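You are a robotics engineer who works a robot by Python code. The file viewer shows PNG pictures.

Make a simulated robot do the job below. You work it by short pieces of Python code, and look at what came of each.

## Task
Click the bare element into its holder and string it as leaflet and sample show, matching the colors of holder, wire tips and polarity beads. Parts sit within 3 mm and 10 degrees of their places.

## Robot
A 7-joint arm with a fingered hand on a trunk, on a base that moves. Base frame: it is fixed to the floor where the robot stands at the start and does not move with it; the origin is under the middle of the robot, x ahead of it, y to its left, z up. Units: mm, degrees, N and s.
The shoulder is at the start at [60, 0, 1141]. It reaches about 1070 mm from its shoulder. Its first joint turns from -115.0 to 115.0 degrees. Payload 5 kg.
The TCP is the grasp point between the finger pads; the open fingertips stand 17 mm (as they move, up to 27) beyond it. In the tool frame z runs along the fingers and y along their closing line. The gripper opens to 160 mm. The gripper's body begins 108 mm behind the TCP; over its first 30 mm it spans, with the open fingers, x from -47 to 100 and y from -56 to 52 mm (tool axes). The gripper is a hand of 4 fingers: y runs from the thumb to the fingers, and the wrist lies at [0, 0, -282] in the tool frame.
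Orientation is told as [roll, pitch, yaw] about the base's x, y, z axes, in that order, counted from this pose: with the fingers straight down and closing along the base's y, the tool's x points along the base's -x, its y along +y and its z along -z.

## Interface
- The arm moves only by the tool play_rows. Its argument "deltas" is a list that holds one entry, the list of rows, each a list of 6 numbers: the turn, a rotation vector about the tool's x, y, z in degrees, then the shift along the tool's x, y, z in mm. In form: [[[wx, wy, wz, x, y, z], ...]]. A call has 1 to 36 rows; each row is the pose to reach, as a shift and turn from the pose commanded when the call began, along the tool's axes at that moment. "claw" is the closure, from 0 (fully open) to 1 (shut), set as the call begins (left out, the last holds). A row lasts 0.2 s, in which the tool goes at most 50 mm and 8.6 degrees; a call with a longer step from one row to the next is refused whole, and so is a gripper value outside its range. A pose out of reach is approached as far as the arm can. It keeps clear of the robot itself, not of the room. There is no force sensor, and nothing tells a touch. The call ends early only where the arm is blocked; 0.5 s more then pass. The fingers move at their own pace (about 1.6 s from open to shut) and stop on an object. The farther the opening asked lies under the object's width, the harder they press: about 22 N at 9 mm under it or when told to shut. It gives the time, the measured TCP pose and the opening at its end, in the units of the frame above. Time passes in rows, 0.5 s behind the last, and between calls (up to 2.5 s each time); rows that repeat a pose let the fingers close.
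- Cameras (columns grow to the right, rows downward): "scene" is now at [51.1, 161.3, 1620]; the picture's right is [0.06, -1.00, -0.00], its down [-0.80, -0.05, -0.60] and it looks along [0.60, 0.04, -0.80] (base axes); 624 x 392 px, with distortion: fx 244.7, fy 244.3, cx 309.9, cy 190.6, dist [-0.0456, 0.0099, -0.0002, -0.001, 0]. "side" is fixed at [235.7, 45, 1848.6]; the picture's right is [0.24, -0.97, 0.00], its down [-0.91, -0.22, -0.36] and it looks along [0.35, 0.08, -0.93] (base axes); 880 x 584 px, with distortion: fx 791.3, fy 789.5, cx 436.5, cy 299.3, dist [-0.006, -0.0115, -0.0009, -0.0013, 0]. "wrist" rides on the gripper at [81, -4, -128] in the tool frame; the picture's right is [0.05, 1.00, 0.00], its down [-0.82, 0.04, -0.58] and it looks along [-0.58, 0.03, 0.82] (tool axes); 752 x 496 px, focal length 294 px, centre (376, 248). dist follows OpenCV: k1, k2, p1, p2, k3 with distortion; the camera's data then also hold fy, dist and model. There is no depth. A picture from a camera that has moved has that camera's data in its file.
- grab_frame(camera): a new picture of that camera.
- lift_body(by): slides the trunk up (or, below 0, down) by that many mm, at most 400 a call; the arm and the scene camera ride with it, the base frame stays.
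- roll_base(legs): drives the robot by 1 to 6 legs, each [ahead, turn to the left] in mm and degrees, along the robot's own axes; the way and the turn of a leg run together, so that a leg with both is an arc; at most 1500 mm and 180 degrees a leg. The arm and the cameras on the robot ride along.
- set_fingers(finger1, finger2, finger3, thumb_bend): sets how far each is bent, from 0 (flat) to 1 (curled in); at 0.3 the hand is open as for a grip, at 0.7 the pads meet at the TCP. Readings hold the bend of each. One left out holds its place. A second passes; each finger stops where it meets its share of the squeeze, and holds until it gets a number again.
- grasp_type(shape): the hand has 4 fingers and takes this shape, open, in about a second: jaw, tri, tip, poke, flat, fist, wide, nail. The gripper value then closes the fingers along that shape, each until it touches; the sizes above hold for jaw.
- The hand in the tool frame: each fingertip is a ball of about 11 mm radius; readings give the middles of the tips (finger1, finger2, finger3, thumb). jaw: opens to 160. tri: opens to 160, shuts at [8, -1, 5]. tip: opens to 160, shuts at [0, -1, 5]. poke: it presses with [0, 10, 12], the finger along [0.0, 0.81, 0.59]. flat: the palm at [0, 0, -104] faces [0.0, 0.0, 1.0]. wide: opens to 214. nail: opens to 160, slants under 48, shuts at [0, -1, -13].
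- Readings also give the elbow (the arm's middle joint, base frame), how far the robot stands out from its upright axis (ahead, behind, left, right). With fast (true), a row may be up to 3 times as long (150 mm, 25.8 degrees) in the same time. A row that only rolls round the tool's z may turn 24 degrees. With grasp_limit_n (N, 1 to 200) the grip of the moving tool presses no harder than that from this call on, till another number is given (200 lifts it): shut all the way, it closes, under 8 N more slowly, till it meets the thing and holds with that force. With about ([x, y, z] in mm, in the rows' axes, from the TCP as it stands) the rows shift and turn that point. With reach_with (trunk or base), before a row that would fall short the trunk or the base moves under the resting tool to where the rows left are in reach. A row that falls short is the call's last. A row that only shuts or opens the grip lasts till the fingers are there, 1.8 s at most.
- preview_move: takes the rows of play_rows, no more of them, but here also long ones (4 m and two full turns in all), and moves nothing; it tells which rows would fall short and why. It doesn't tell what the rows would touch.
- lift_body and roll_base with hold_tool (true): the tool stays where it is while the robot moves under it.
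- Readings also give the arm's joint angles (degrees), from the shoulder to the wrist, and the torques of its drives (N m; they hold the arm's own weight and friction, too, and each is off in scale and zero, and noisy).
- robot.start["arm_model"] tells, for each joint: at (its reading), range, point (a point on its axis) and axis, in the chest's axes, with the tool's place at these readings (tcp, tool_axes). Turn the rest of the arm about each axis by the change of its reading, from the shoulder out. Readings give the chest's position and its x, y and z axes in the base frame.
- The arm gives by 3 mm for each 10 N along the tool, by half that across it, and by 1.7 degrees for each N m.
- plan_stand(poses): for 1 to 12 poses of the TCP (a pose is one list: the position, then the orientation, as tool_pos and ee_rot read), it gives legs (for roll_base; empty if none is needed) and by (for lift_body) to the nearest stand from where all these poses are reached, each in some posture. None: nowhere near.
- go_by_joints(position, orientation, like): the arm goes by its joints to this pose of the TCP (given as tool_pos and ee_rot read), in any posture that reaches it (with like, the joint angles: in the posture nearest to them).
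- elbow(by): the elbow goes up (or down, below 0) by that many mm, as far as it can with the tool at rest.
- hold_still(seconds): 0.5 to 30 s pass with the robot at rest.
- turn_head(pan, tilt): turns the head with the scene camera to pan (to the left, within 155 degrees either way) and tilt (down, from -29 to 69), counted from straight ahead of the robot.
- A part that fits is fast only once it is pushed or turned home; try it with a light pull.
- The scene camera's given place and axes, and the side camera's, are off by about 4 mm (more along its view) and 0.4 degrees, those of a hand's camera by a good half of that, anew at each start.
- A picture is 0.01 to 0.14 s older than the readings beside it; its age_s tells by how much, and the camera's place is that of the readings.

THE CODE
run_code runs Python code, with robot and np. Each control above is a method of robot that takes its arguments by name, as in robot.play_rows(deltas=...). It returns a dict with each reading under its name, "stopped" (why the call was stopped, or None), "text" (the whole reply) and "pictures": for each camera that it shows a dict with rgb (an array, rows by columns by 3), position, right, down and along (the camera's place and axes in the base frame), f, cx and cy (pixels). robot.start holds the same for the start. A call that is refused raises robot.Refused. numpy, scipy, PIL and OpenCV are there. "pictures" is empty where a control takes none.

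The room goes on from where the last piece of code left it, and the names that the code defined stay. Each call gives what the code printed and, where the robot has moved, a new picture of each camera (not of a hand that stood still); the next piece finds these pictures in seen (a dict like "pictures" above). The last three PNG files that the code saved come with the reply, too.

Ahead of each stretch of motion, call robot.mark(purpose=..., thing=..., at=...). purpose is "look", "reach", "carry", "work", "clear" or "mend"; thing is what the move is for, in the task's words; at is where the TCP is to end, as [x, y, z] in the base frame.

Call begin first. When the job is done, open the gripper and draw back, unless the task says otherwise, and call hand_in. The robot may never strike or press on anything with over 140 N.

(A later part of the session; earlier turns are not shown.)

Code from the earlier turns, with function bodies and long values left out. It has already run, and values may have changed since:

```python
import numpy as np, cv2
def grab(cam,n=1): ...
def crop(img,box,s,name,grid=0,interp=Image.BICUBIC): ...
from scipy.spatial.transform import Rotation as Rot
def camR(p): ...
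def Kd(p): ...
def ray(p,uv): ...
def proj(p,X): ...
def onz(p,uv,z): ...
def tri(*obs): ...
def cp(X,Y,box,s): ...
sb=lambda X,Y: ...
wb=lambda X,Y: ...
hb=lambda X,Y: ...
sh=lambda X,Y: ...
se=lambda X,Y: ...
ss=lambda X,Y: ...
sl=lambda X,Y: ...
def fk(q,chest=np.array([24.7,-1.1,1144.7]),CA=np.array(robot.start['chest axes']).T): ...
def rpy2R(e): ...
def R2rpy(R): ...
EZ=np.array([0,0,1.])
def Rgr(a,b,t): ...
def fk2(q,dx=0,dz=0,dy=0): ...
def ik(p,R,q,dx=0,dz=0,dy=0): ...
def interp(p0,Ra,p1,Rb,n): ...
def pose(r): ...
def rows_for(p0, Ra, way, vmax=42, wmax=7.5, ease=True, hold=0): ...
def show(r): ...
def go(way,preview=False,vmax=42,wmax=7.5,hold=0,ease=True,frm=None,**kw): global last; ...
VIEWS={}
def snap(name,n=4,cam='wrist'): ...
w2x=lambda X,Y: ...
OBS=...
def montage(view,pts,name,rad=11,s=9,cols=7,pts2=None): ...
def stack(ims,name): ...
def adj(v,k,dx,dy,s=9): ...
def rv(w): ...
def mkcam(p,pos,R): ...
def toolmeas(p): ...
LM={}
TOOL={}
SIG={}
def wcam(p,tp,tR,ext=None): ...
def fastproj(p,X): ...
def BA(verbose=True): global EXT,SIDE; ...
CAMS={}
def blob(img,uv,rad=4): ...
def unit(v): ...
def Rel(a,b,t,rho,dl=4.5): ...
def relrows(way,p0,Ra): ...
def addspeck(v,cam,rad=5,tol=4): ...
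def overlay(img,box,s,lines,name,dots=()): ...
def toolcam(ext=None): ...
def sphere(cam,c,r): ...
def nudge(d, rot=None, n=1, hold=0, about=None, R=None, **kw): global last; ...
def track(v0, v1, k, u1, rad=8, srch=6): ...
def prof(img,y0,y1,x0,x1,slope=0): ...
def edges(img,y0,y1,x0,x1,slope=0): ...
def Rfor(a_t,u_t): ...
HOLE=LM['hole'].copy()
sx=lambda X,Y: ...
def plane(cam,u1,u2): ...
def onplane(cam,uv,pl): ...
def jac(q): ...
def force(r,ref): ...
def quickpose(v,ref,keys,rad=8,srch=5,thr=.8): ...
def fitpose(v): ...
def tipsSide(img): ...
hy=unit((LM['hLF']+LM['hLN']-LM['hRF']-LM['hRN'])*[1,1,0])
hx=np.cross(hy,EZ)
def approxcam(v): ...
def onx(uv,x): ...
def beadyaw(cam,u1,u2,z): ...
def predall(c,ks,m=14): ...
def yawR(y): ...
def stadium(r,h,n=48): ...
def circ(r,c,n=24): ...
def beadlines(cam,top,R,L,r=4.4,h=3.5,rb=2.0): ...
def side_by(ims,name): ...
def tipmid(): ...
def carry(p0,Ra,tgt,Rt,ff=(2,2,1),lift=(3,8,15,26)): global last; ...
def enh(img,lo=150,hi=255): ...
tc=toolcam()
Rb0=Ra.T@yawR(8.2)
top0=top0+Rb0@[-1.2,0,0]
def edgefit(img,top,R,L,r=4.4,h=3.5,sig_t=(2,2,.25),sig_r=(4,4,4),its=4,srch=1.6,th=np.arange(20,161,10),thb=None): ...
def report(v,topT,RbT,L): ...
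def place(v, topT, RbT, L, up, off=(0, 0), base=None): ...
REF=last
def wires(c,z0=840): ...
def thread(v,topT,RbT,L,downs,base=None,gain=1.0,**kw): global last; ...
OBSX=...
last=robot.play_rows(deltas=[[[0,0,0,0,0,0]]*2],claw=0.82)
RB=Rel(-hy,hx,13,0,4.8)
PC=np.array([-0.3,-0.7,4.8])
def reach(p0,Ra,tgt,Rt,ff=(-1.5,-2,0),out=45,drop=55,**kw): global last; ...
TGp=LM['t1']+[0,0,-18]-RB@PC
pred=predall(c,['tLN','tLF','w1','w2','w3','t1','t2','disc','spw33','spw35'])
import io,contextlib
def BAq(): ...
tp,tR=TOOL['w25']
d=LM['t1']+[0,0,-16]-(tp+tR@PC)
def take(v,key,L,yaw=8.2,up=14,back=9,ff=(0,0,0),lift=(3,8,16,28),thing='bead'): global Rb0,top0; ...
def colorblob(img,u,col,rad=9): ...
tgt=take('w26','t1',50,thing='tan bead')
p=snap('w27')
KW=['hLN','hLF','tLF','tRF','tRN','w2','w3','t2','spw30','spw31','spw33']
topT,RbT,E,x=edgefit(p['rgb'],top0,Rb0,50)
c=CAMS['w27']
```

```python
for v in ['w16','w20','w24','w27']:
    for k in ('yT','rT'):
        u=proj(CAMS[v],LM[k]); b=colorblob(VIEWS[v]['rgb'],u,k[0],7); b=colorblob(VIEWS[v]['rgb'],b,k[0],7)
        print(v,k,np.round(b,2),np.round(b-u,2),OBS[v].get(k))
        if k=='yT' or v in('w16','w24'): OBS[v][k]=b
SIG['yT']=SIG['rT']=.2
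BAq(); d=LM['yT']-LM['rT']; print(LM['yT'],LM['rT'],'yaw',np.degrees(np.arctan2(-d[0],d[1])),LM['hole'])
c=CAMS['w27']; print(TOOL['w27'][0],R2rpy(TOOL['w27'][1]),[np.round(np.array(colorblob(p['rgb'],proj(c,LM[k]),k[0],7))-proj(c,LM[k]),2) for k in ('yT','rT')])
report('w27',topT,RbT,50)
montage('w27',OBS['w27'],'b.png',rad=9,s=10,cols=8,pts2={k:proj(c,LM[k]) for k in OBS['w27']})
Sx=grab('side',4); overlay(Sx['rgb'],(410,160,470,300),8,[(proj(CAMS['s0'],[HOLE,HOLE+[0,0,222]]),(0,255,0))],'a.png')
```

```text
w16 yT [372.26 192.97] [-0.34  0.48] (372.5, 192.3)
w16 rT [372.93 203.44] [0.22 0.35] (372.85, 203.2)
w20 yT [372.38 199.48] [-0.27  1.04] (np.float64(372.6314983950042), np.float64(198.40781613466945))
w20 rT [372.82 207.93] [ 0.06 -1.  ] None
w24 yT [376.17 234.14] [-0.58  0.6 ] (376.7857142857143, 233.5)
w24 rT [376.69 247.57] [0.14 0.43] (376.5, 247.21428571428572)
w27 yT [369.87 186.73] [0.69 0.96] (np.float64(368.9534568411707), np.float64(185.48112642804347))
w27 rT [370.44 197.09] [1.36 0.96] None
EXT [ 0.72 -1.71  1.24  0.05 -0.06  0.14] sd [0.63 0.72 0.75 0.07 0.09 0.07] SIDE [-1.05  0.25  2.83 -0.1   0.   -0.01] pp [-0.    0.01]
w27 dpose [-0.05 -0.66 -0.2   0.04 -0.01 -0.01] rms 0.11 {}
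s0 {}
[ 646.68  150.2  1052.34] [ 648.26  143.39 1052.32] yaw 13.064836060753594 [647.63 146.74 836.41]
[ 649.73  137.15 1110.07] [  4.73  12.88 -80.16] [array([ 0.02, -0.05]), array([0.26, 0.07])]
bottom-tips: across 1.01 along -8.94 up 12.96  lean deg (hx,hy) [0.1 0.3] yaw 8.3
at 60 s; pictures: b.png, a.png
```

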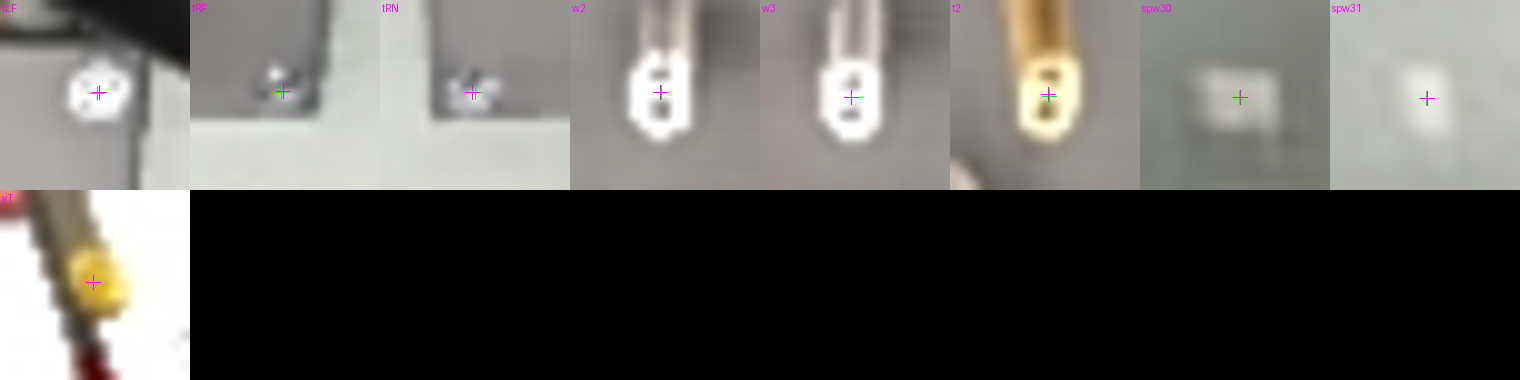

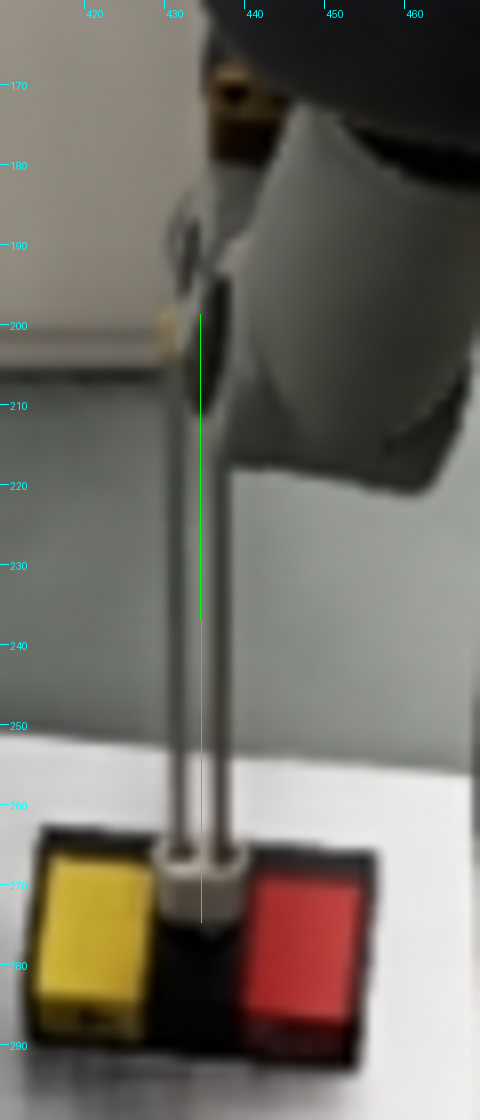

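```python
def approach(v,new,L,thing,up=3.5,base=None,keys=None):
    global REF,p
    t,Rt=place(v,topT,RbT,L,up,base=base)
    robot.mark(purpose="carry",thing=thing,at=[float(a) for a in t])
    go([(t,Rt)],frm=TOOL[v],vmax=7,hold=1); REF=last
    p=snap(new); quickpose(new,v,keys or KW,rad=5,srch=4,thr=.7); report(new,topT,RbT,L)
def pic(v,L,box=(350,160,400,262),s=10,**kw):
    side_by([overlay(VIEWS[v]['rgb'],box,s,beadlines(tc,topT,RbT,L,**kw)+wires(CAMS[v]),None),overlay(VIEWS[v]['rgb'],box,s,[],None)],'a.png')
approach('w27','w28',50,'tan bead'); pic('w28',50,r=4.3)
```

```text
t 61.5 pos [647.3, 144.2, 1099.8] rot [4.7, 12.8, -79.2] grip 6.0 stopped None
   q [-35.1, -1.0, -23.5, 119.2, -3.7, 66.7, -24.4] tau [0.45, -9.89, -1.21, -9.61, 0.74, -0.19, 0.11]
   tips [[29.5, 99.5, 3.4], [-0.2, 11.6, 6.2], [-30.0, 95.0, 5.2], [-0.1, -15.1, 3.7]] [0.23, 0.69, 0.27, 0.68]
w28 tool [ 646.77  144.71 1099.71] [  4.73  12.8  -79.24] d [ 0.27  0.44 -0.03  0.03 -0.03  0.01] n 8 res {'tLF': 0.3, 'tRF': 0.2, 'tRN': 0.2, 'w2': 0.1, 'w3': 0.1, 't2': 0.1, 'spw30': 0.0, 'spw31': 0.0}
bottom-tips: across -0.85 along -1.09 up 2.61  lean deg (hx,hy) [0.1 0.4] yaw 9.2
at 62 s; pictures: scene, wrist, side, a.png
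```

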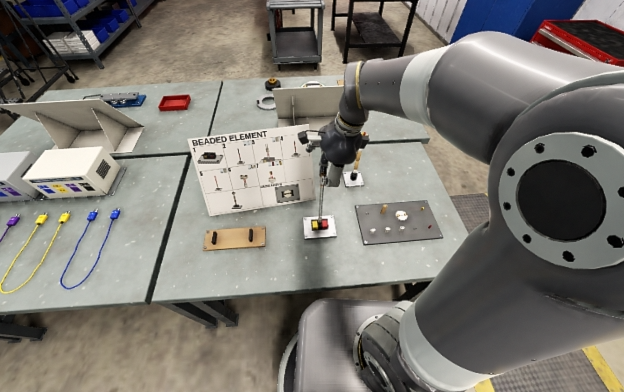

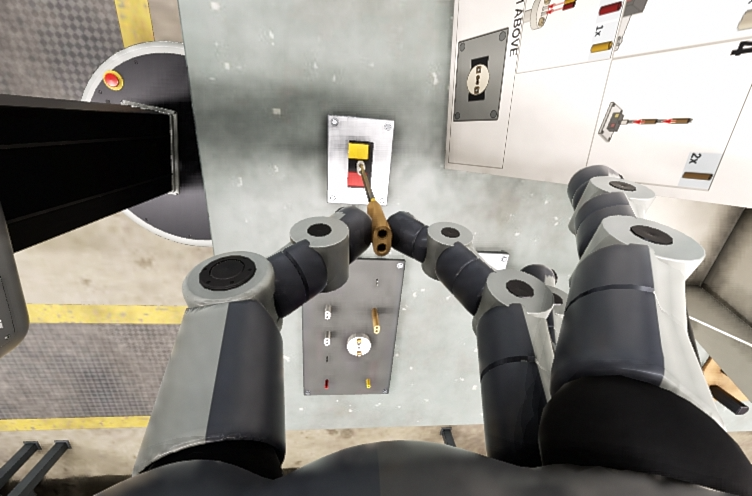

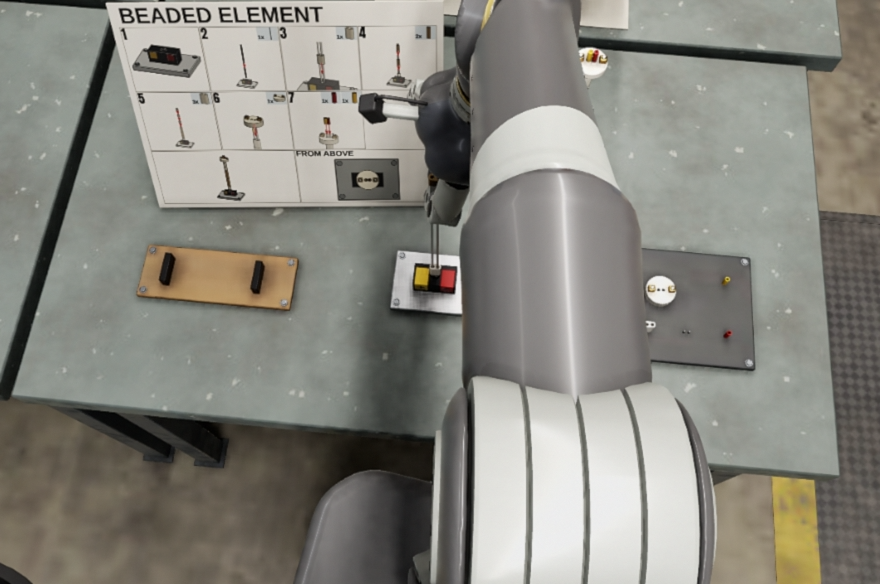

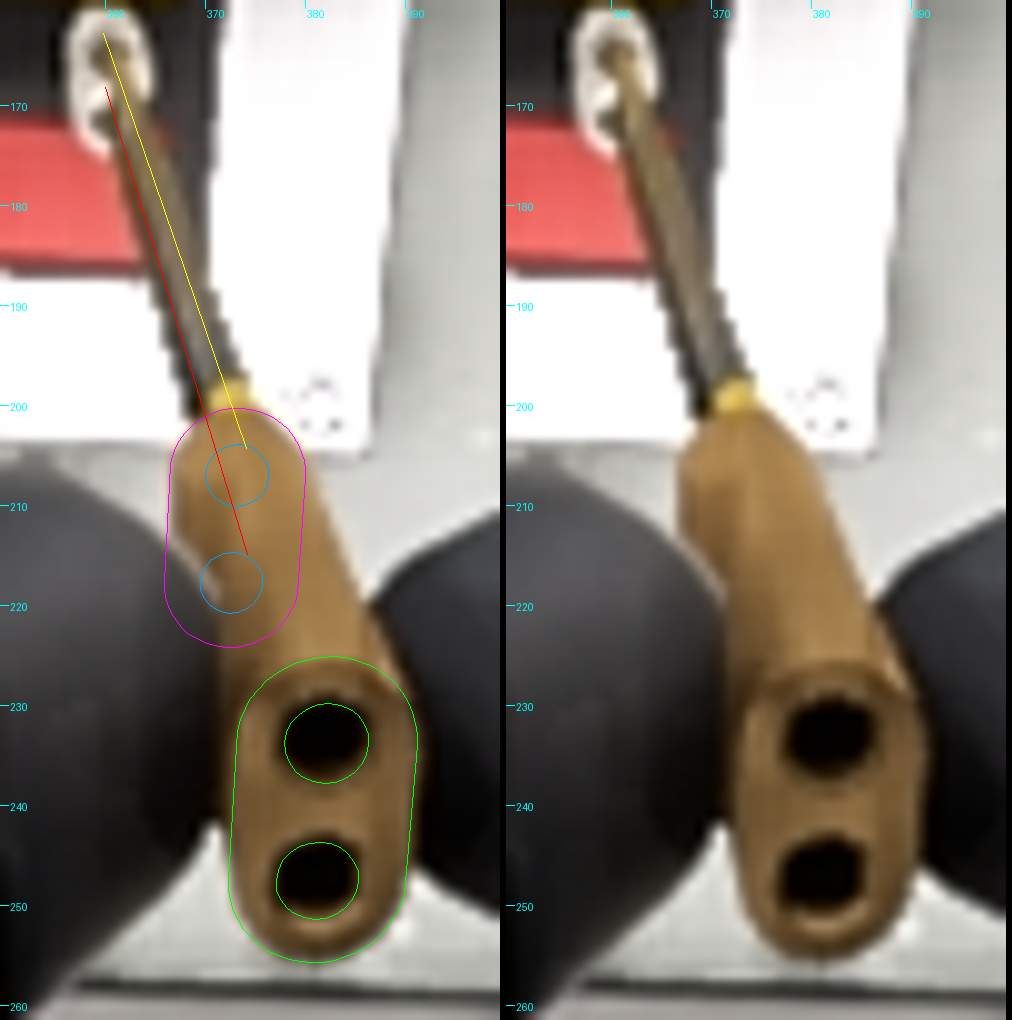

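```python
robot.mark(purpose="work",thing="tan bead",at=[647.5,146,1090])
thread('w28',topT,RbT,50,[0,0.5,2,4,6.5,9.5],gain=1.2)
p=snap('w29'); quickpose('w29','w28',KW,rad=5,srch=4,thr=.7); report('w29',topT,RbT,50); pic('w29',50,r=4.3)
```

```text
t 63.0 pos [647.6, 146.8, 1090.3] rot [4.6, 12.8, -79.3] grip 6.0 stopped None
   q [-35.0, -0.2, -23.5, 119.8, -2.5, 65.2, -24.6] tau [1.18, -10.35, -0.97, -9.18, 0.8, -0.29, 0.01]
   tips [[29.5, 99.5, 3.4], [-0.2, 11.6, 6.2], [-30.0, 95.0, 5.2], [-0.1, -15.1, 3.7]] [0.23, 0.69, 0.27, 0.68]
F [-0.1   0.03  0.3 ]
w29 tool [ 647.59  146.73 1090.1 ] [  4.63  12.79 -79.27] d [-0.24  0.04  0.31  0.02  0.02  0.04] n 8 res {'tLF': 0.4, 'tRF': 0.3, 'tRN': 0.1, 'w2': 0.2, 'w3': 0.1, 't2': 0.2, 'spw30': 0.0, 'spw31': 0.1}
bottom-tips: across 0.19 along 0.78 up -7.01  lean deg (hx,hy) [0.2 0.4] yaw 9.2
at 63 s; pictures: scene, wrist, side, a.png
```

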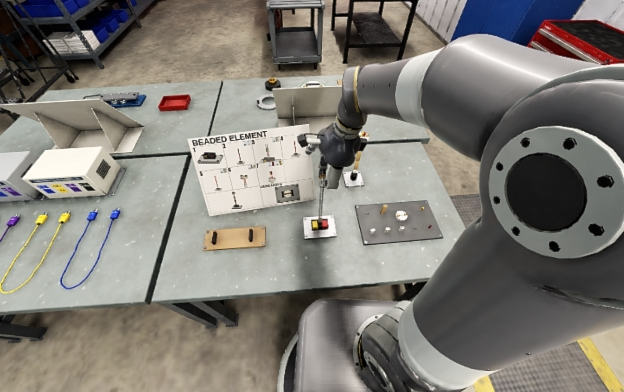

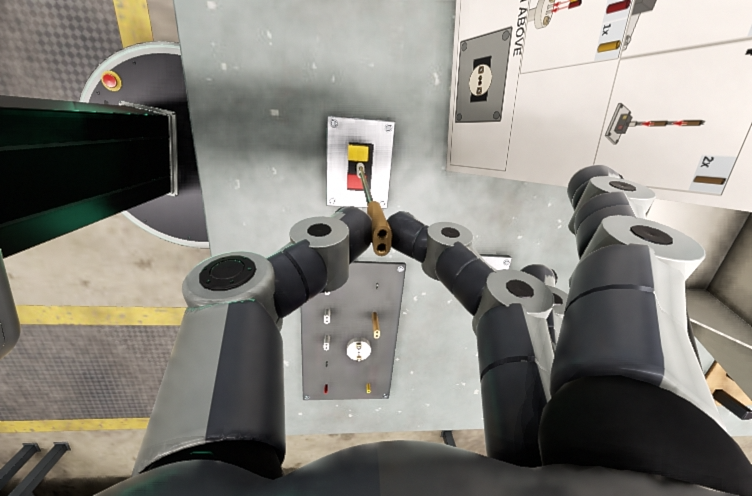

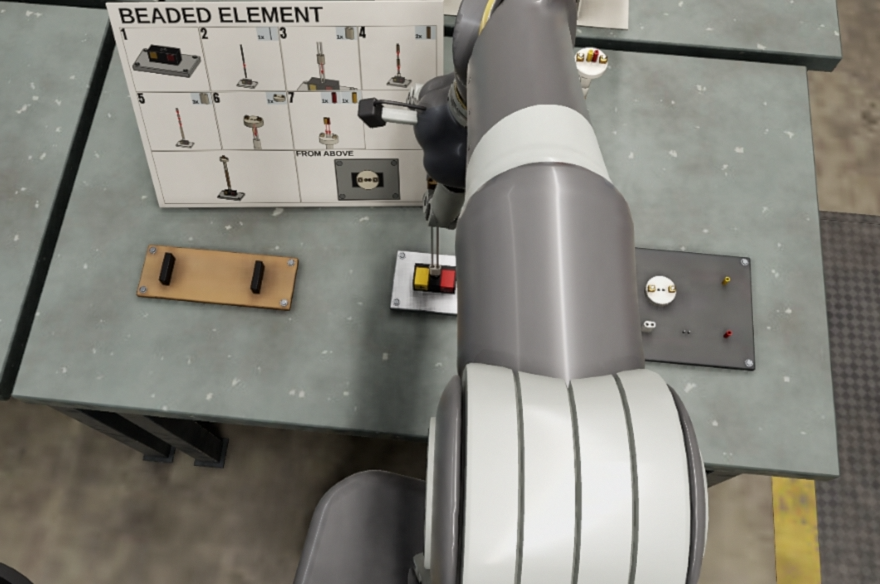

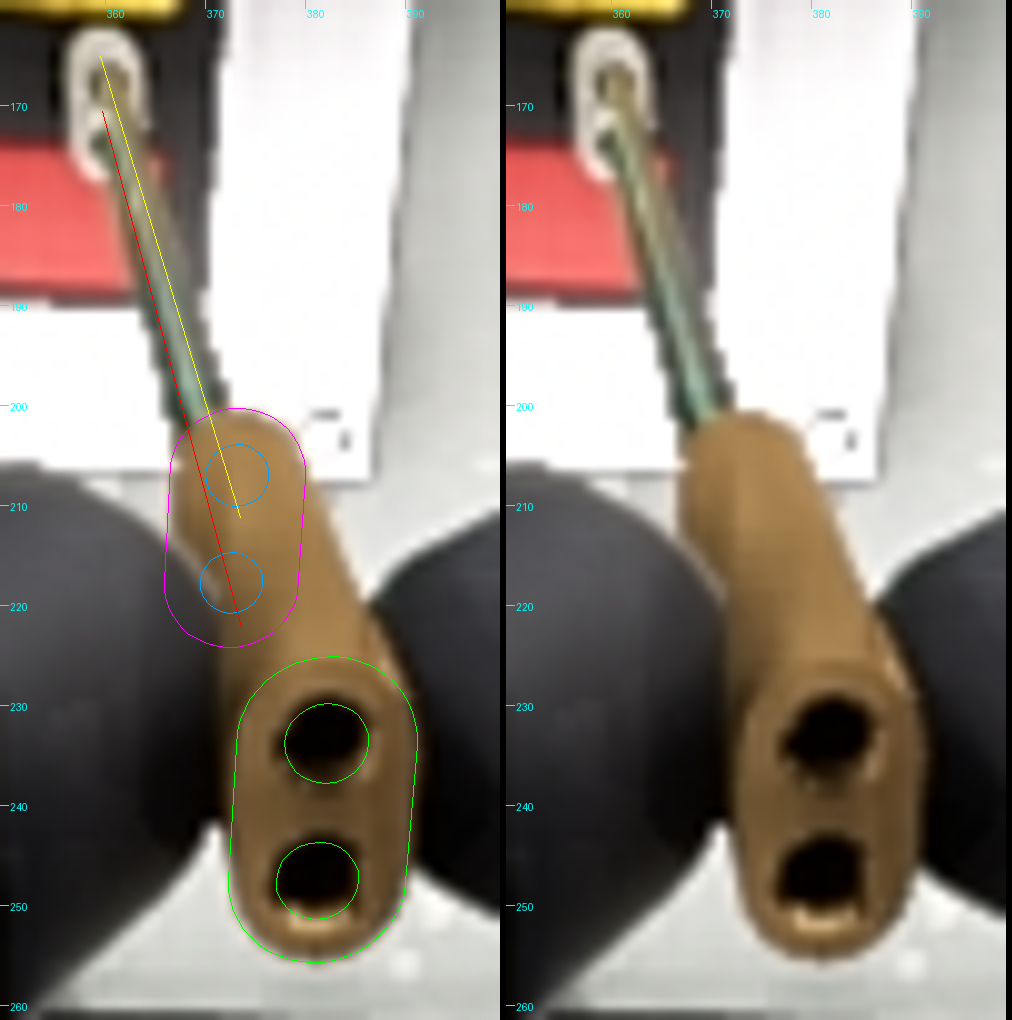

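```python
robot.mark(purpose="work",thing="tan bead",at=[647.5,146,1040])
def slide(v,L,dz,ff=(0,0),gain=.6,n=6,base=None):
    global last
    tp,tR=TOOL[v]; bot=tp+tR@(topT-RbT[:,2]*L); e=(tipmid() if base is None else base)-bot; e[2]=0; e*=gain
    s=np.ones(n); s[0]=.5; s[-1]=.5; s=np.cumsum(s)/s.sum()
    rows=[[0,0,0,*map(float,tR.T@(e+(ff[0]*hx+ff[1]*hy-EZ*dz)*a))] for a in s]
    last=robot.play_rows(deltas=[rows]); show(last); print('F',force(last,REF))
slide('w29',50,51,ff=(-.7,0),n=7)
p=snap('w30'); quickpose('w30','w29',KW,rad=5,srch=4,thr=.7); report('w30',topT,RbT,50); pic('w30',50,r=4.3,box=(350,180,400,275))
```

```text
t 64.7 pos [648.3, 146.1, 1039.8] rot [5.1, 13.3, -79.1] grip 6.0 stopped None
   q [-33.8, 3.9, -23.3, 124.1, 4.8, 56.3, -27.4] tau [1.11, -11.04, -1.51, -8.89, 1.14, -0.65, 0.1]
   tips [[29.5, 99.5, 3.4], [-0.2, 11.6, 6.2], [-30.0, 95.0, 5.2], [-0.1, -15.1, 3.7]] [0.23, 0.69, 0.27, 0.68]
F [-1.34 -0.87  1.2 ]
w30 tool [ 648.42  146.34 1039.66] [  5.07  13.33 -79.14] d [ 0.14 -0.06 -0.12  0.07  0.01  0.02] n 8 res {'tLF': 0.3, 'tRF': 0.4, 'tRN': 0.1, 'w2': 0.1, 'w3': 0.2, 't2': 0.2, 'spw30': 0.0, 'spw31': 0.1}
bottom-tips: across 1.22 along 0.66 up -57.43  lean deg (hx,hy) [-0.2 -0.2] yaw 9.3
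at 65 s; pictures: scene, wrist, side, a.png
```

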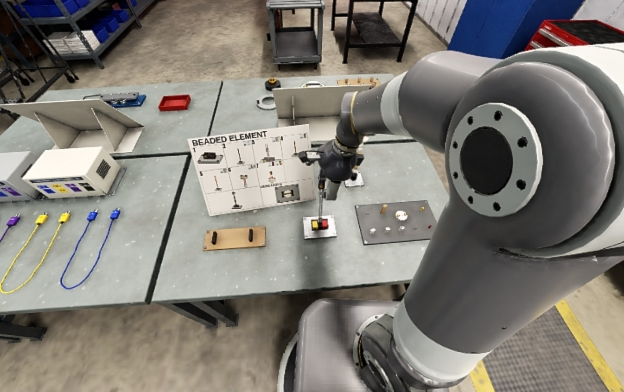

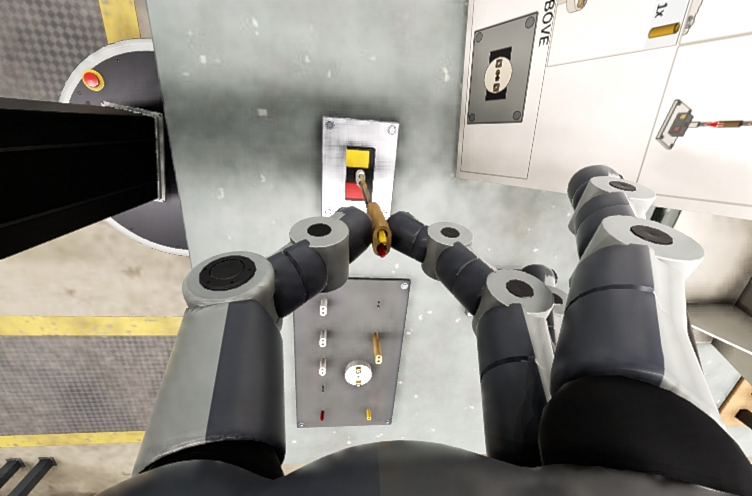

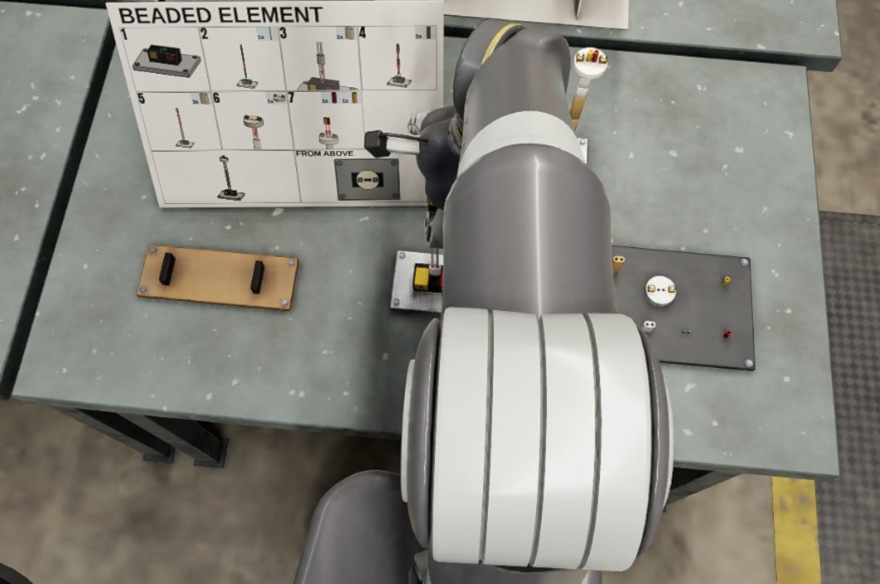

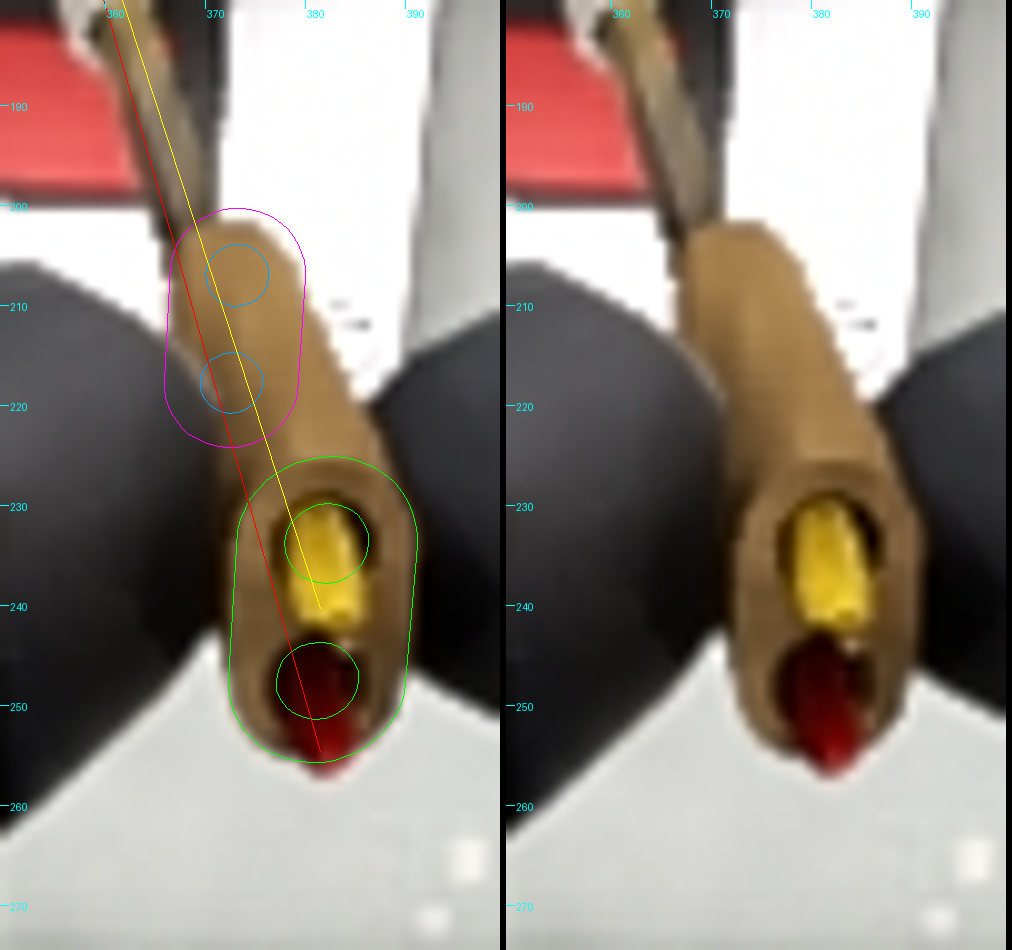

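```python
def release(thing,claw=0.82):
    global last
    robot.mark(purpose="clear",thing=thing,at=[float(a) for a in last['tool_pos']])
    last=robot.play_rows(deltas=[[[0,0,0,0,0,0]]],claw=claw); show(last)
for v in ['w26','w28','w29','w30']: OBSX[v]=OBS.pop(v)
release('tan bead')
assert last['grip_width']>22
p=snap('w31'); overlay(p['rgb'],(320,130,430,275),6,[],'c.png')
TGp=LM['t2']+[0,0,-16]-RB@PC
robot.mark(purpose="reach",thing="tan bead",at=[float(v) for v in TGp])
reach(*TOOL['w30'],TGp,RB,ff=(-1,-.5,-1))
p=snap('w32'); print(toolmeas(p)[0],TGp)
c=approxcam('w32')
pred=predall(c,['tLN','tLF','w1','w2','w3','t2','disc','yel','red','tRF','spw33','spw35'])
montage('w32',pred,'a.png',rad=20,s=6,cols=6)
```

```text
t 66.2 pos [648.8, 146.6, 1039.7] rot [5.2, 13.2, -79.2] grip 29.0 stopped None
   q [-33.9, 3.8, -23.3, 124.1, 4.9, 56.1, -27.4] tau [0.67, -10.3, -1.52, -8.82, 0.6, -0.04, 0.01]
   tips [[30.0, 122.7, -13.5], [0.3, 25.1, 5.6], [-30.3, 123.5, -13.5], [0.1, -26.8, 4.1]] [0.02, 0.63, 0.02, 0.63]
t 68.8 pos [721.0, -97.2, 849.8] rot [4.7, 12.7, -81.7] grip 29.2 stopped None
   q [-1.6, 36.7, -24.9, 113.9, 31.6, 49.4, -76.0] tau [1.26, -18.18, -5.08, -6.09, 0.7, 0.29, -0.04]
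   tips [[30.0, 122.7, -13.5], [0.3, 25.1, 5.6], [-29.2, 125.6, -15.3], [0.1, -26.8, 4.1]] [0.02, 0.63, 0.01, 0.63]
[720.8  -96.74 849.3 ] [722.49 -95.72 846.93]
at 69 s; pictures: scene, wrist, side, c.png, a.png
```

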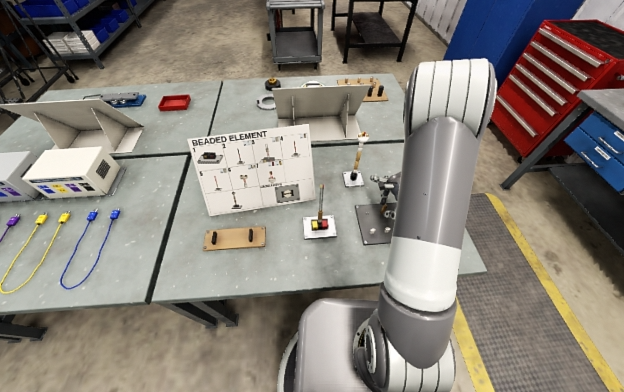

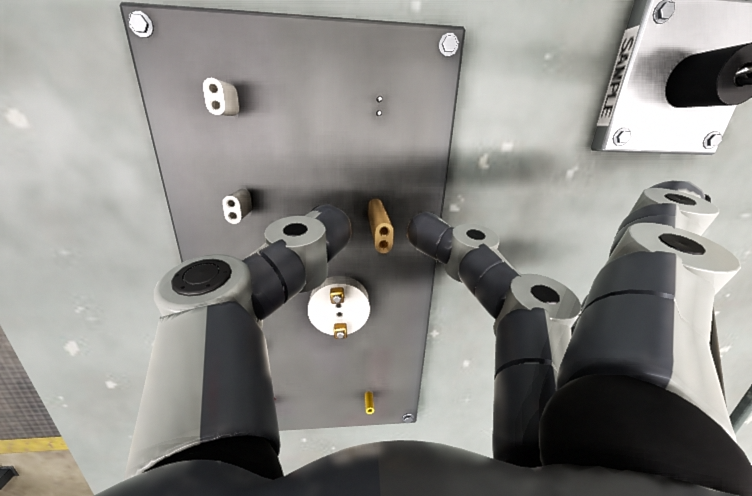

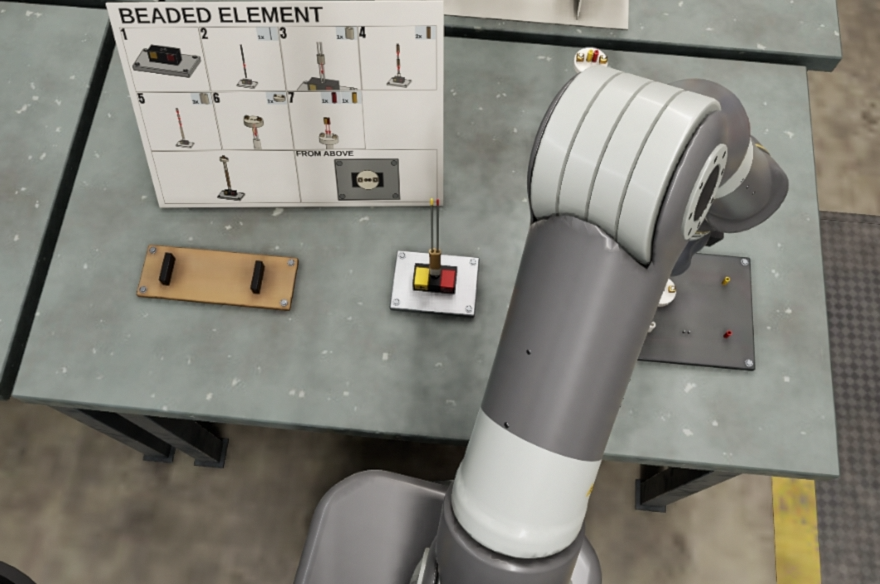

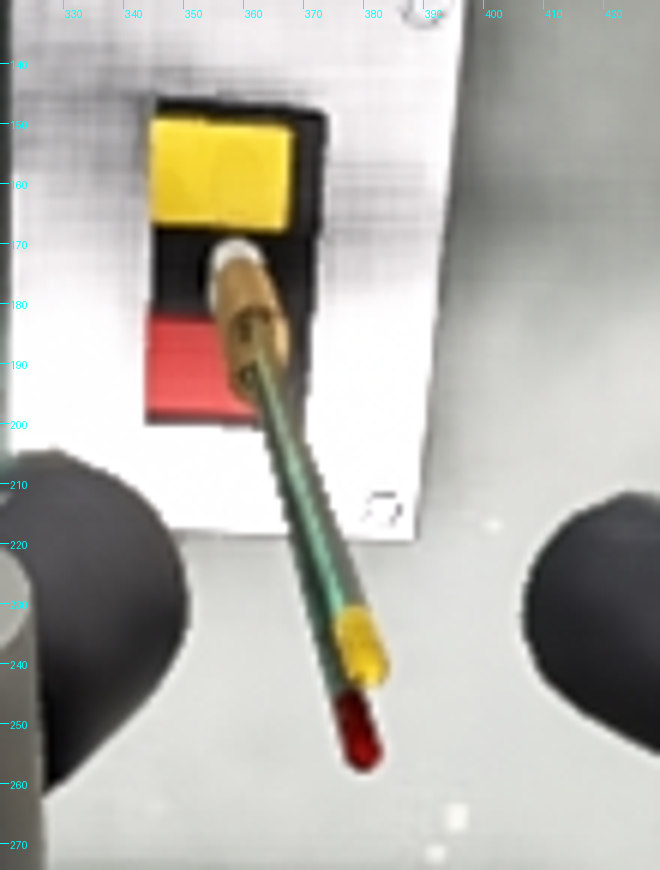

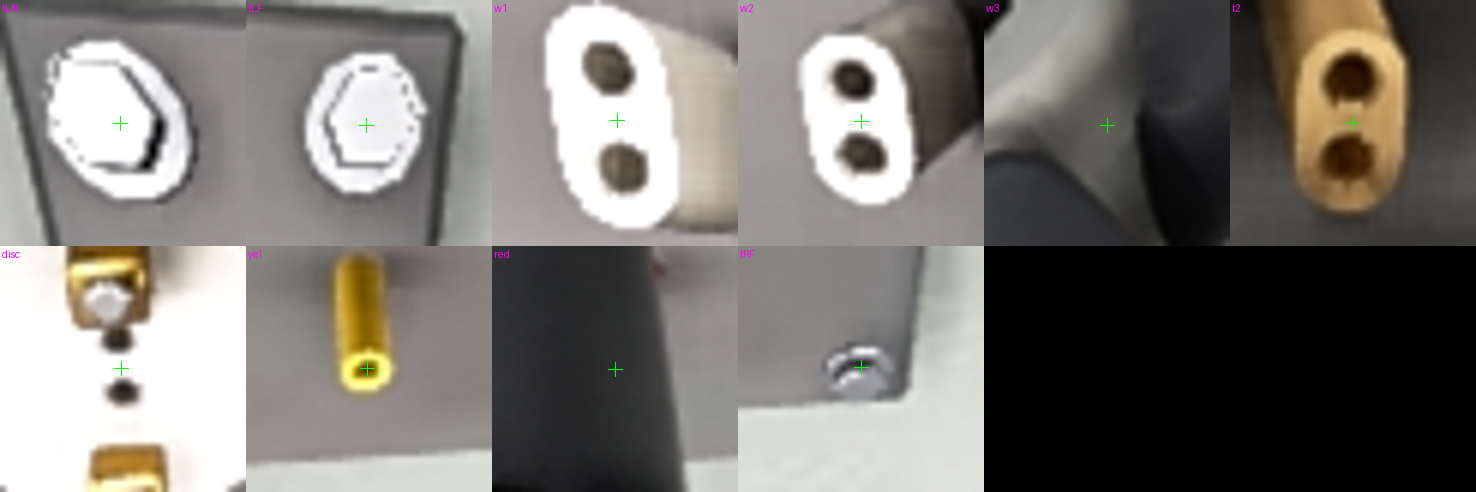

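```python
OBS['w32']={k:tuple(pred[k]) for k in ['tLN','tLF','w1','w2','t2','disc','yel','tRF']}
for k,d in {'tLN':(-2,-4),'tLF':(-1,-2),'w1':(-3,-3),'w2':(-4,-3),'t2':(-1,-2),'disc':(-2,-3),'yel':(-1,2),'tRF':(-1,2)}.items(): adj('w32',k,*d,s=6)
BAq()
tp,tR=TOOL['w32']; d=LM['t2']+[0,0,-16]-(tp+tR@PC); print(d)
nudge(d,claw=1.0,grasp_limit_n=6,hold=4)
p=snap('w33'); quickpose('w33','w32',['tLN','tLF','w1','w2','disc','yel','tRF'],rad=9,thr=.7)
overlay(p['rgb'],(330,190,430,280),8,beadlines(CAMS['w33'],LM['t2'],yawR(8.2),50),'b.png')
assert 4<last['grip_width']<10
tgt=take('w33','t2',50,thing='tan bead')
KW=['hLN','hLF','tLF','tRF','tRN','w2','w3','spw30','spw31','spw33']
def look(new,ref,L,r=4.4,h=3.5,**kw):
    global p,topT,RbT
    p=snap(new); quickpose(new,ref,KW,rad=5,srch=4,thr=.75)
    u=proj(CAMS[new],LM['yT']); b=colorblob(p['rgb'],u,'y',7); b=colorblob(p['rgb'],b,'y',7); print('yT off',np.round(b-u,2)); OBS[new]['yT']=b; fitpose(new)
    topT,RbT,E,x=edgefit(p['rgb'],top0,Rb0,L,r=r,h=h,**kw); print(x); report(new,topT,RbT,L); c=CAMS[new]
    side_by([overlay(p['rgb'],(350,160,400,262),10,beadlines(tc,topT,RbT,L,r=r+x[6],h=h)+wires(c),None,dots=[(e,(255,0,0)) for e in E]),overlay(p['rgb'],(350,160,400,262),10,[],None)],'a.png')
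look('w34','w27',50)
```

```text
EXT [ 0.74 -1.6   1.19  0.06 -0.07  0.15] sd [0.62 0.71 0.75 0.07 0.08 0.07] SIDE [-1.04  0.23  2.82 -0.1  -0.   -0.01] pp [ 0.01 -0.02]
w32 dpose [ 0.13 -0.27 -0.02  0.04  0.02  0.02] rms 0.07 {}
s0 {}
[ 1.61  1.25 -2.15]
t 70.3 pos [721.9, -95.2, 846.0] rot [4.8, 12.6, -81.7] grip 6.6 stopped None
   q [-1.6, 37.1, -24.6, 113.7, 32.1, 49.0, -76.0] tau [0.86, -17.89, -4.64, -6.56, 0.54, 0.36, 0.04]
   tips [[30.6, 117.3, -7.3], [-0.4, 12.0, 6.4], [-29.7, 120.7, -10.3], [-0.2, -15.1, 4.3]] [0.07, 0.69, 0.05, 0.68]
w33 tool [722.66 -95.7  846.28] [  4.79  12.63 -81.64] d [ 0.27 -0.74 -0.21  0.03  0.02  0.04] n 7 res {'tLN': 0.0, 'tLF': 0.0, 'w1': 0.0, 'w2': 0.0, 'disc': 0.2, 'yel': 0.1, 'tRF': 0.1}
t 73.9 pos [651.0, 135.6, 1111.2] rot [4.4, 12.7, -80.3] grip 6.6 stopped None
   q [-33.0, -1.4, -22.4, 117.7, -5.0, 69.2, -24.5] tau [0.97, -9.7, -1.01, -9.05, 0.8, 0.01, 0.02]
   tips [[30.4, 103.1, 1.6], [-0.4, 12.0, 6.4], [-30.1, 105.0, 0.6], [-0.2, -15.1, 4.3]] [0.18, 0.69, 0.17, 0.68]
w34 tool [ 651.29  136.68 1111.56] [  4.44  12.69 -80.4 ] d [ 0.01 -0.01  0.42 -0.04  0.01 -0.02] n 7 res {'tLF': 0.2, 'tRF': 0.2, 'tRN': 0.3, 'w2': 0.2, 'w3': 0.2, 'spw30': 0.1, 'spw31': 0.0}
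yT off [-0.57 -0.1 ]
w34 tool [ 651.63  136.68 1111.6 ] [  4.4   12.7  -80.42] d [ 0.35 -0.02  0.46 -0.04  0.05 -0.03] n 8 res {'tLF': 0.2, 'tRF': 0.2, 'tRN': 0.3, 'w2': 0.2, 'w3': 0.2, 'spw30': 0.0, 'spw31': 0.1, 'yT': 0.1}
[ 1.04 -0.62  0.   -0.04  0.52  0.76 -0.1 ]
bottom-tips: across 2.49 along -10.42 up 15.16  lean deg (hx,hy) [ 0.9 -0. ] yaw 10.3
at 74 s; pictures: scene, wrist, side, b.png, a.png
```

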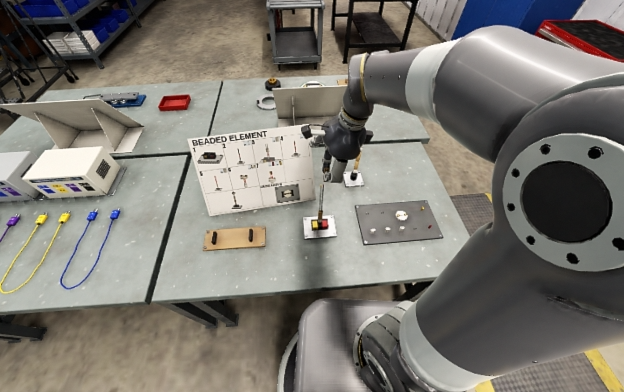

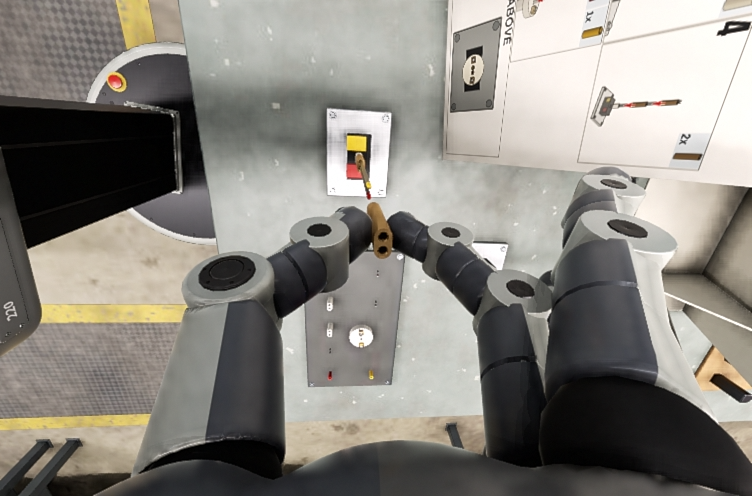

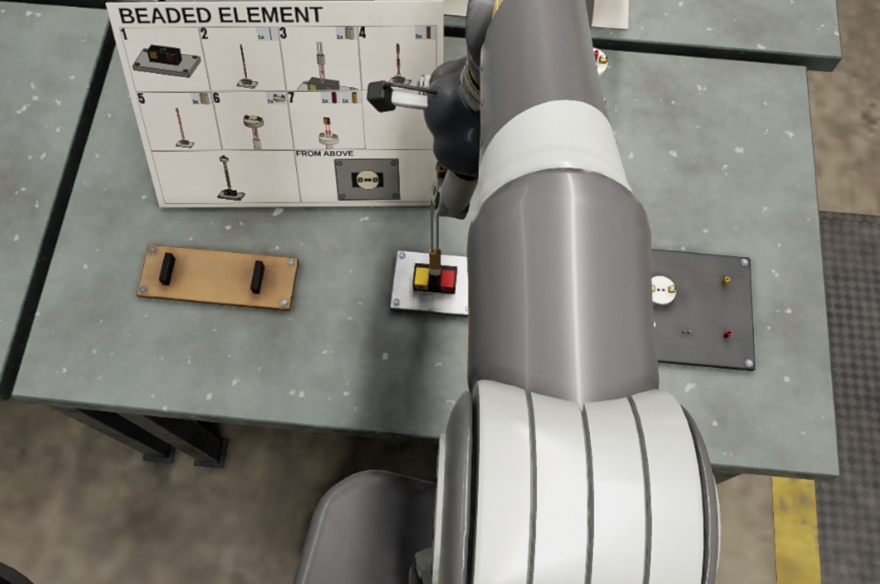

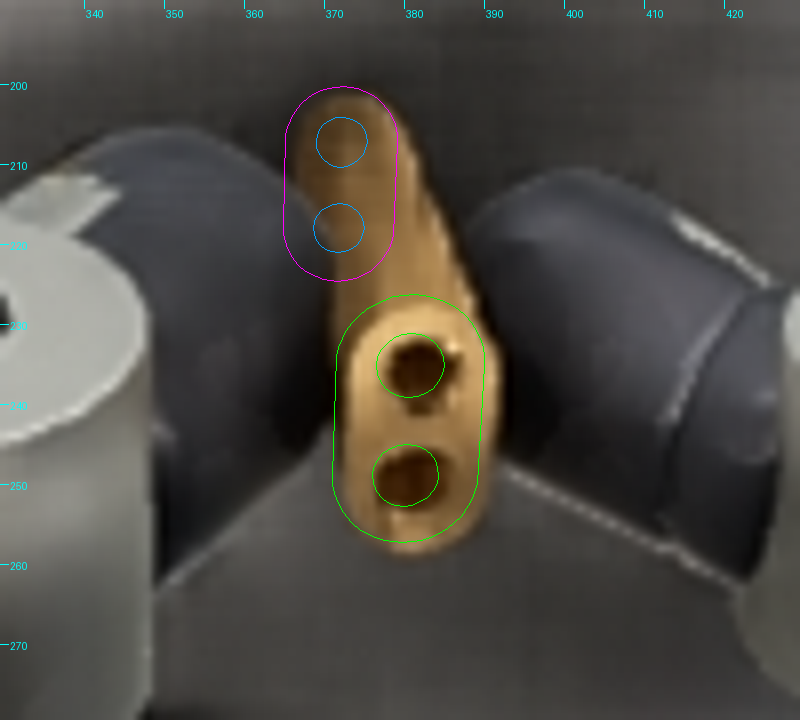

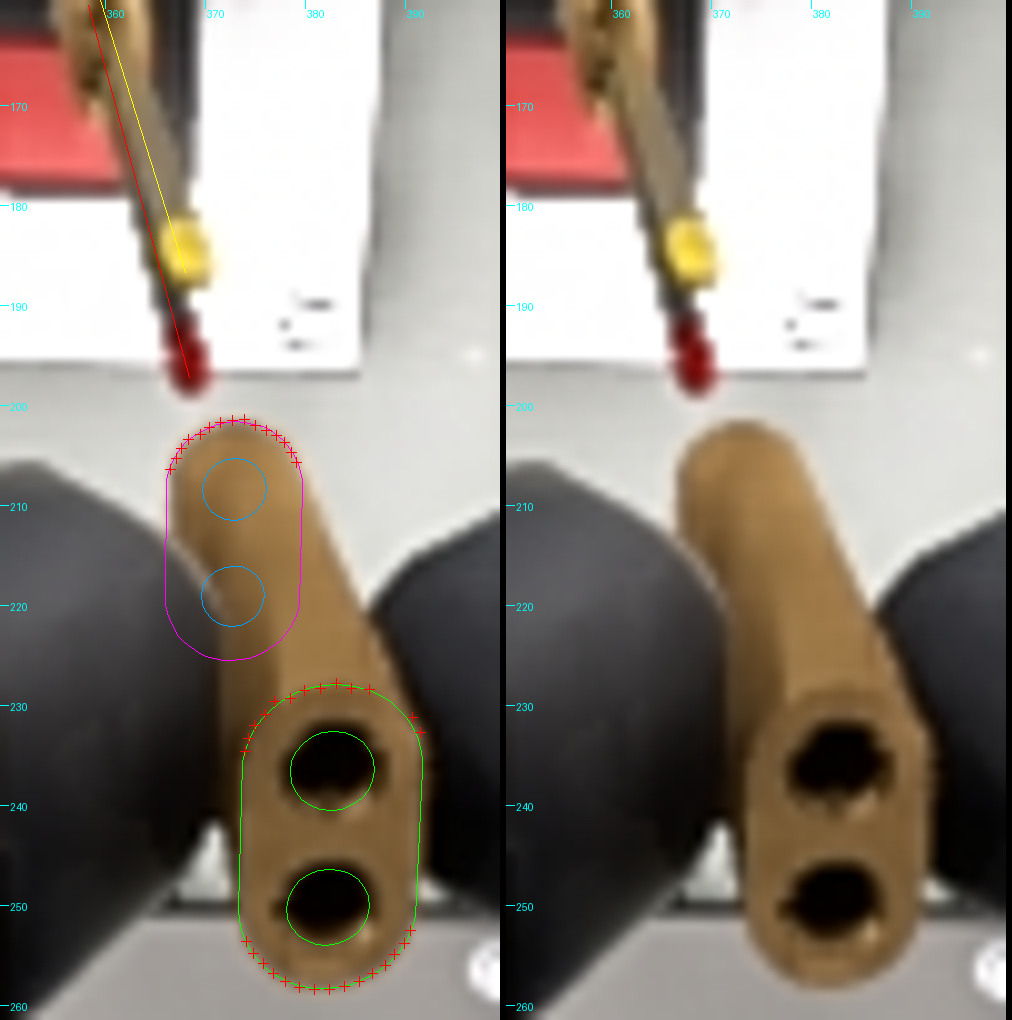

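```python
def approach(v,new,L,thing,up=3.5,base=None,keys=None,ff=(.6,.6)):
    global REF,p
    t,Rt=place(v,topT,RbT,L,up,base=base,off=ff)
    robot.mark(purpose="carry",thing=thing,at=[float(a) for a in t])
    go([(t,Rt)],frm=TOOL[v],vmax=7,hold=1); REF=last
    p=snap(new); quickpose(new,v,keys or KW,rad=5,srch=4,thr=.7); report(new,topT,RbT,L)
approach('w34','w35',50,'tan bead'); pic('w35',50,r=4.3)
```

```text
t 75.1 pos [646.6, 146.0, 1098.0] rot [5.3, 12.5, -80.8] grip 6.6 stopped None
   q [-33.7, -1.5, -21.4, 120.1, -3.6, 64.9, -21.6] tau [0.92, -9.61, -1.34, -9.54, 0.76, -0.37, 0.0]
   tips [[30.4, 103.1, 1.6], [-0.4, 12.0, 6.4], [-30.1, 105.0, 0.6], [-0.2, -15.1, 4.3]] [0.18, 0.69, 0.17, 0.68]
w35 tool [ 646.8   147.12 1097.83] [  5.34  12.58 -80.69] d [ 0.3   0.13 -0.14  0.02 -0.01  0.07] n 7 res {'tLF': 0.3, 'tRF': 0.3, 'tRN': 0.1, 'w2': 0.2, 'w3': 0.1, 'spw30': 0.0, 'spw31': 0.1}
bottom-tips: across -0.18 along 0.54 up 1.40  lean deg (hx,hy) [-0.   0.1] yaw 9.8
at 75 s; pictures: scene, wrist, side, a.png
```

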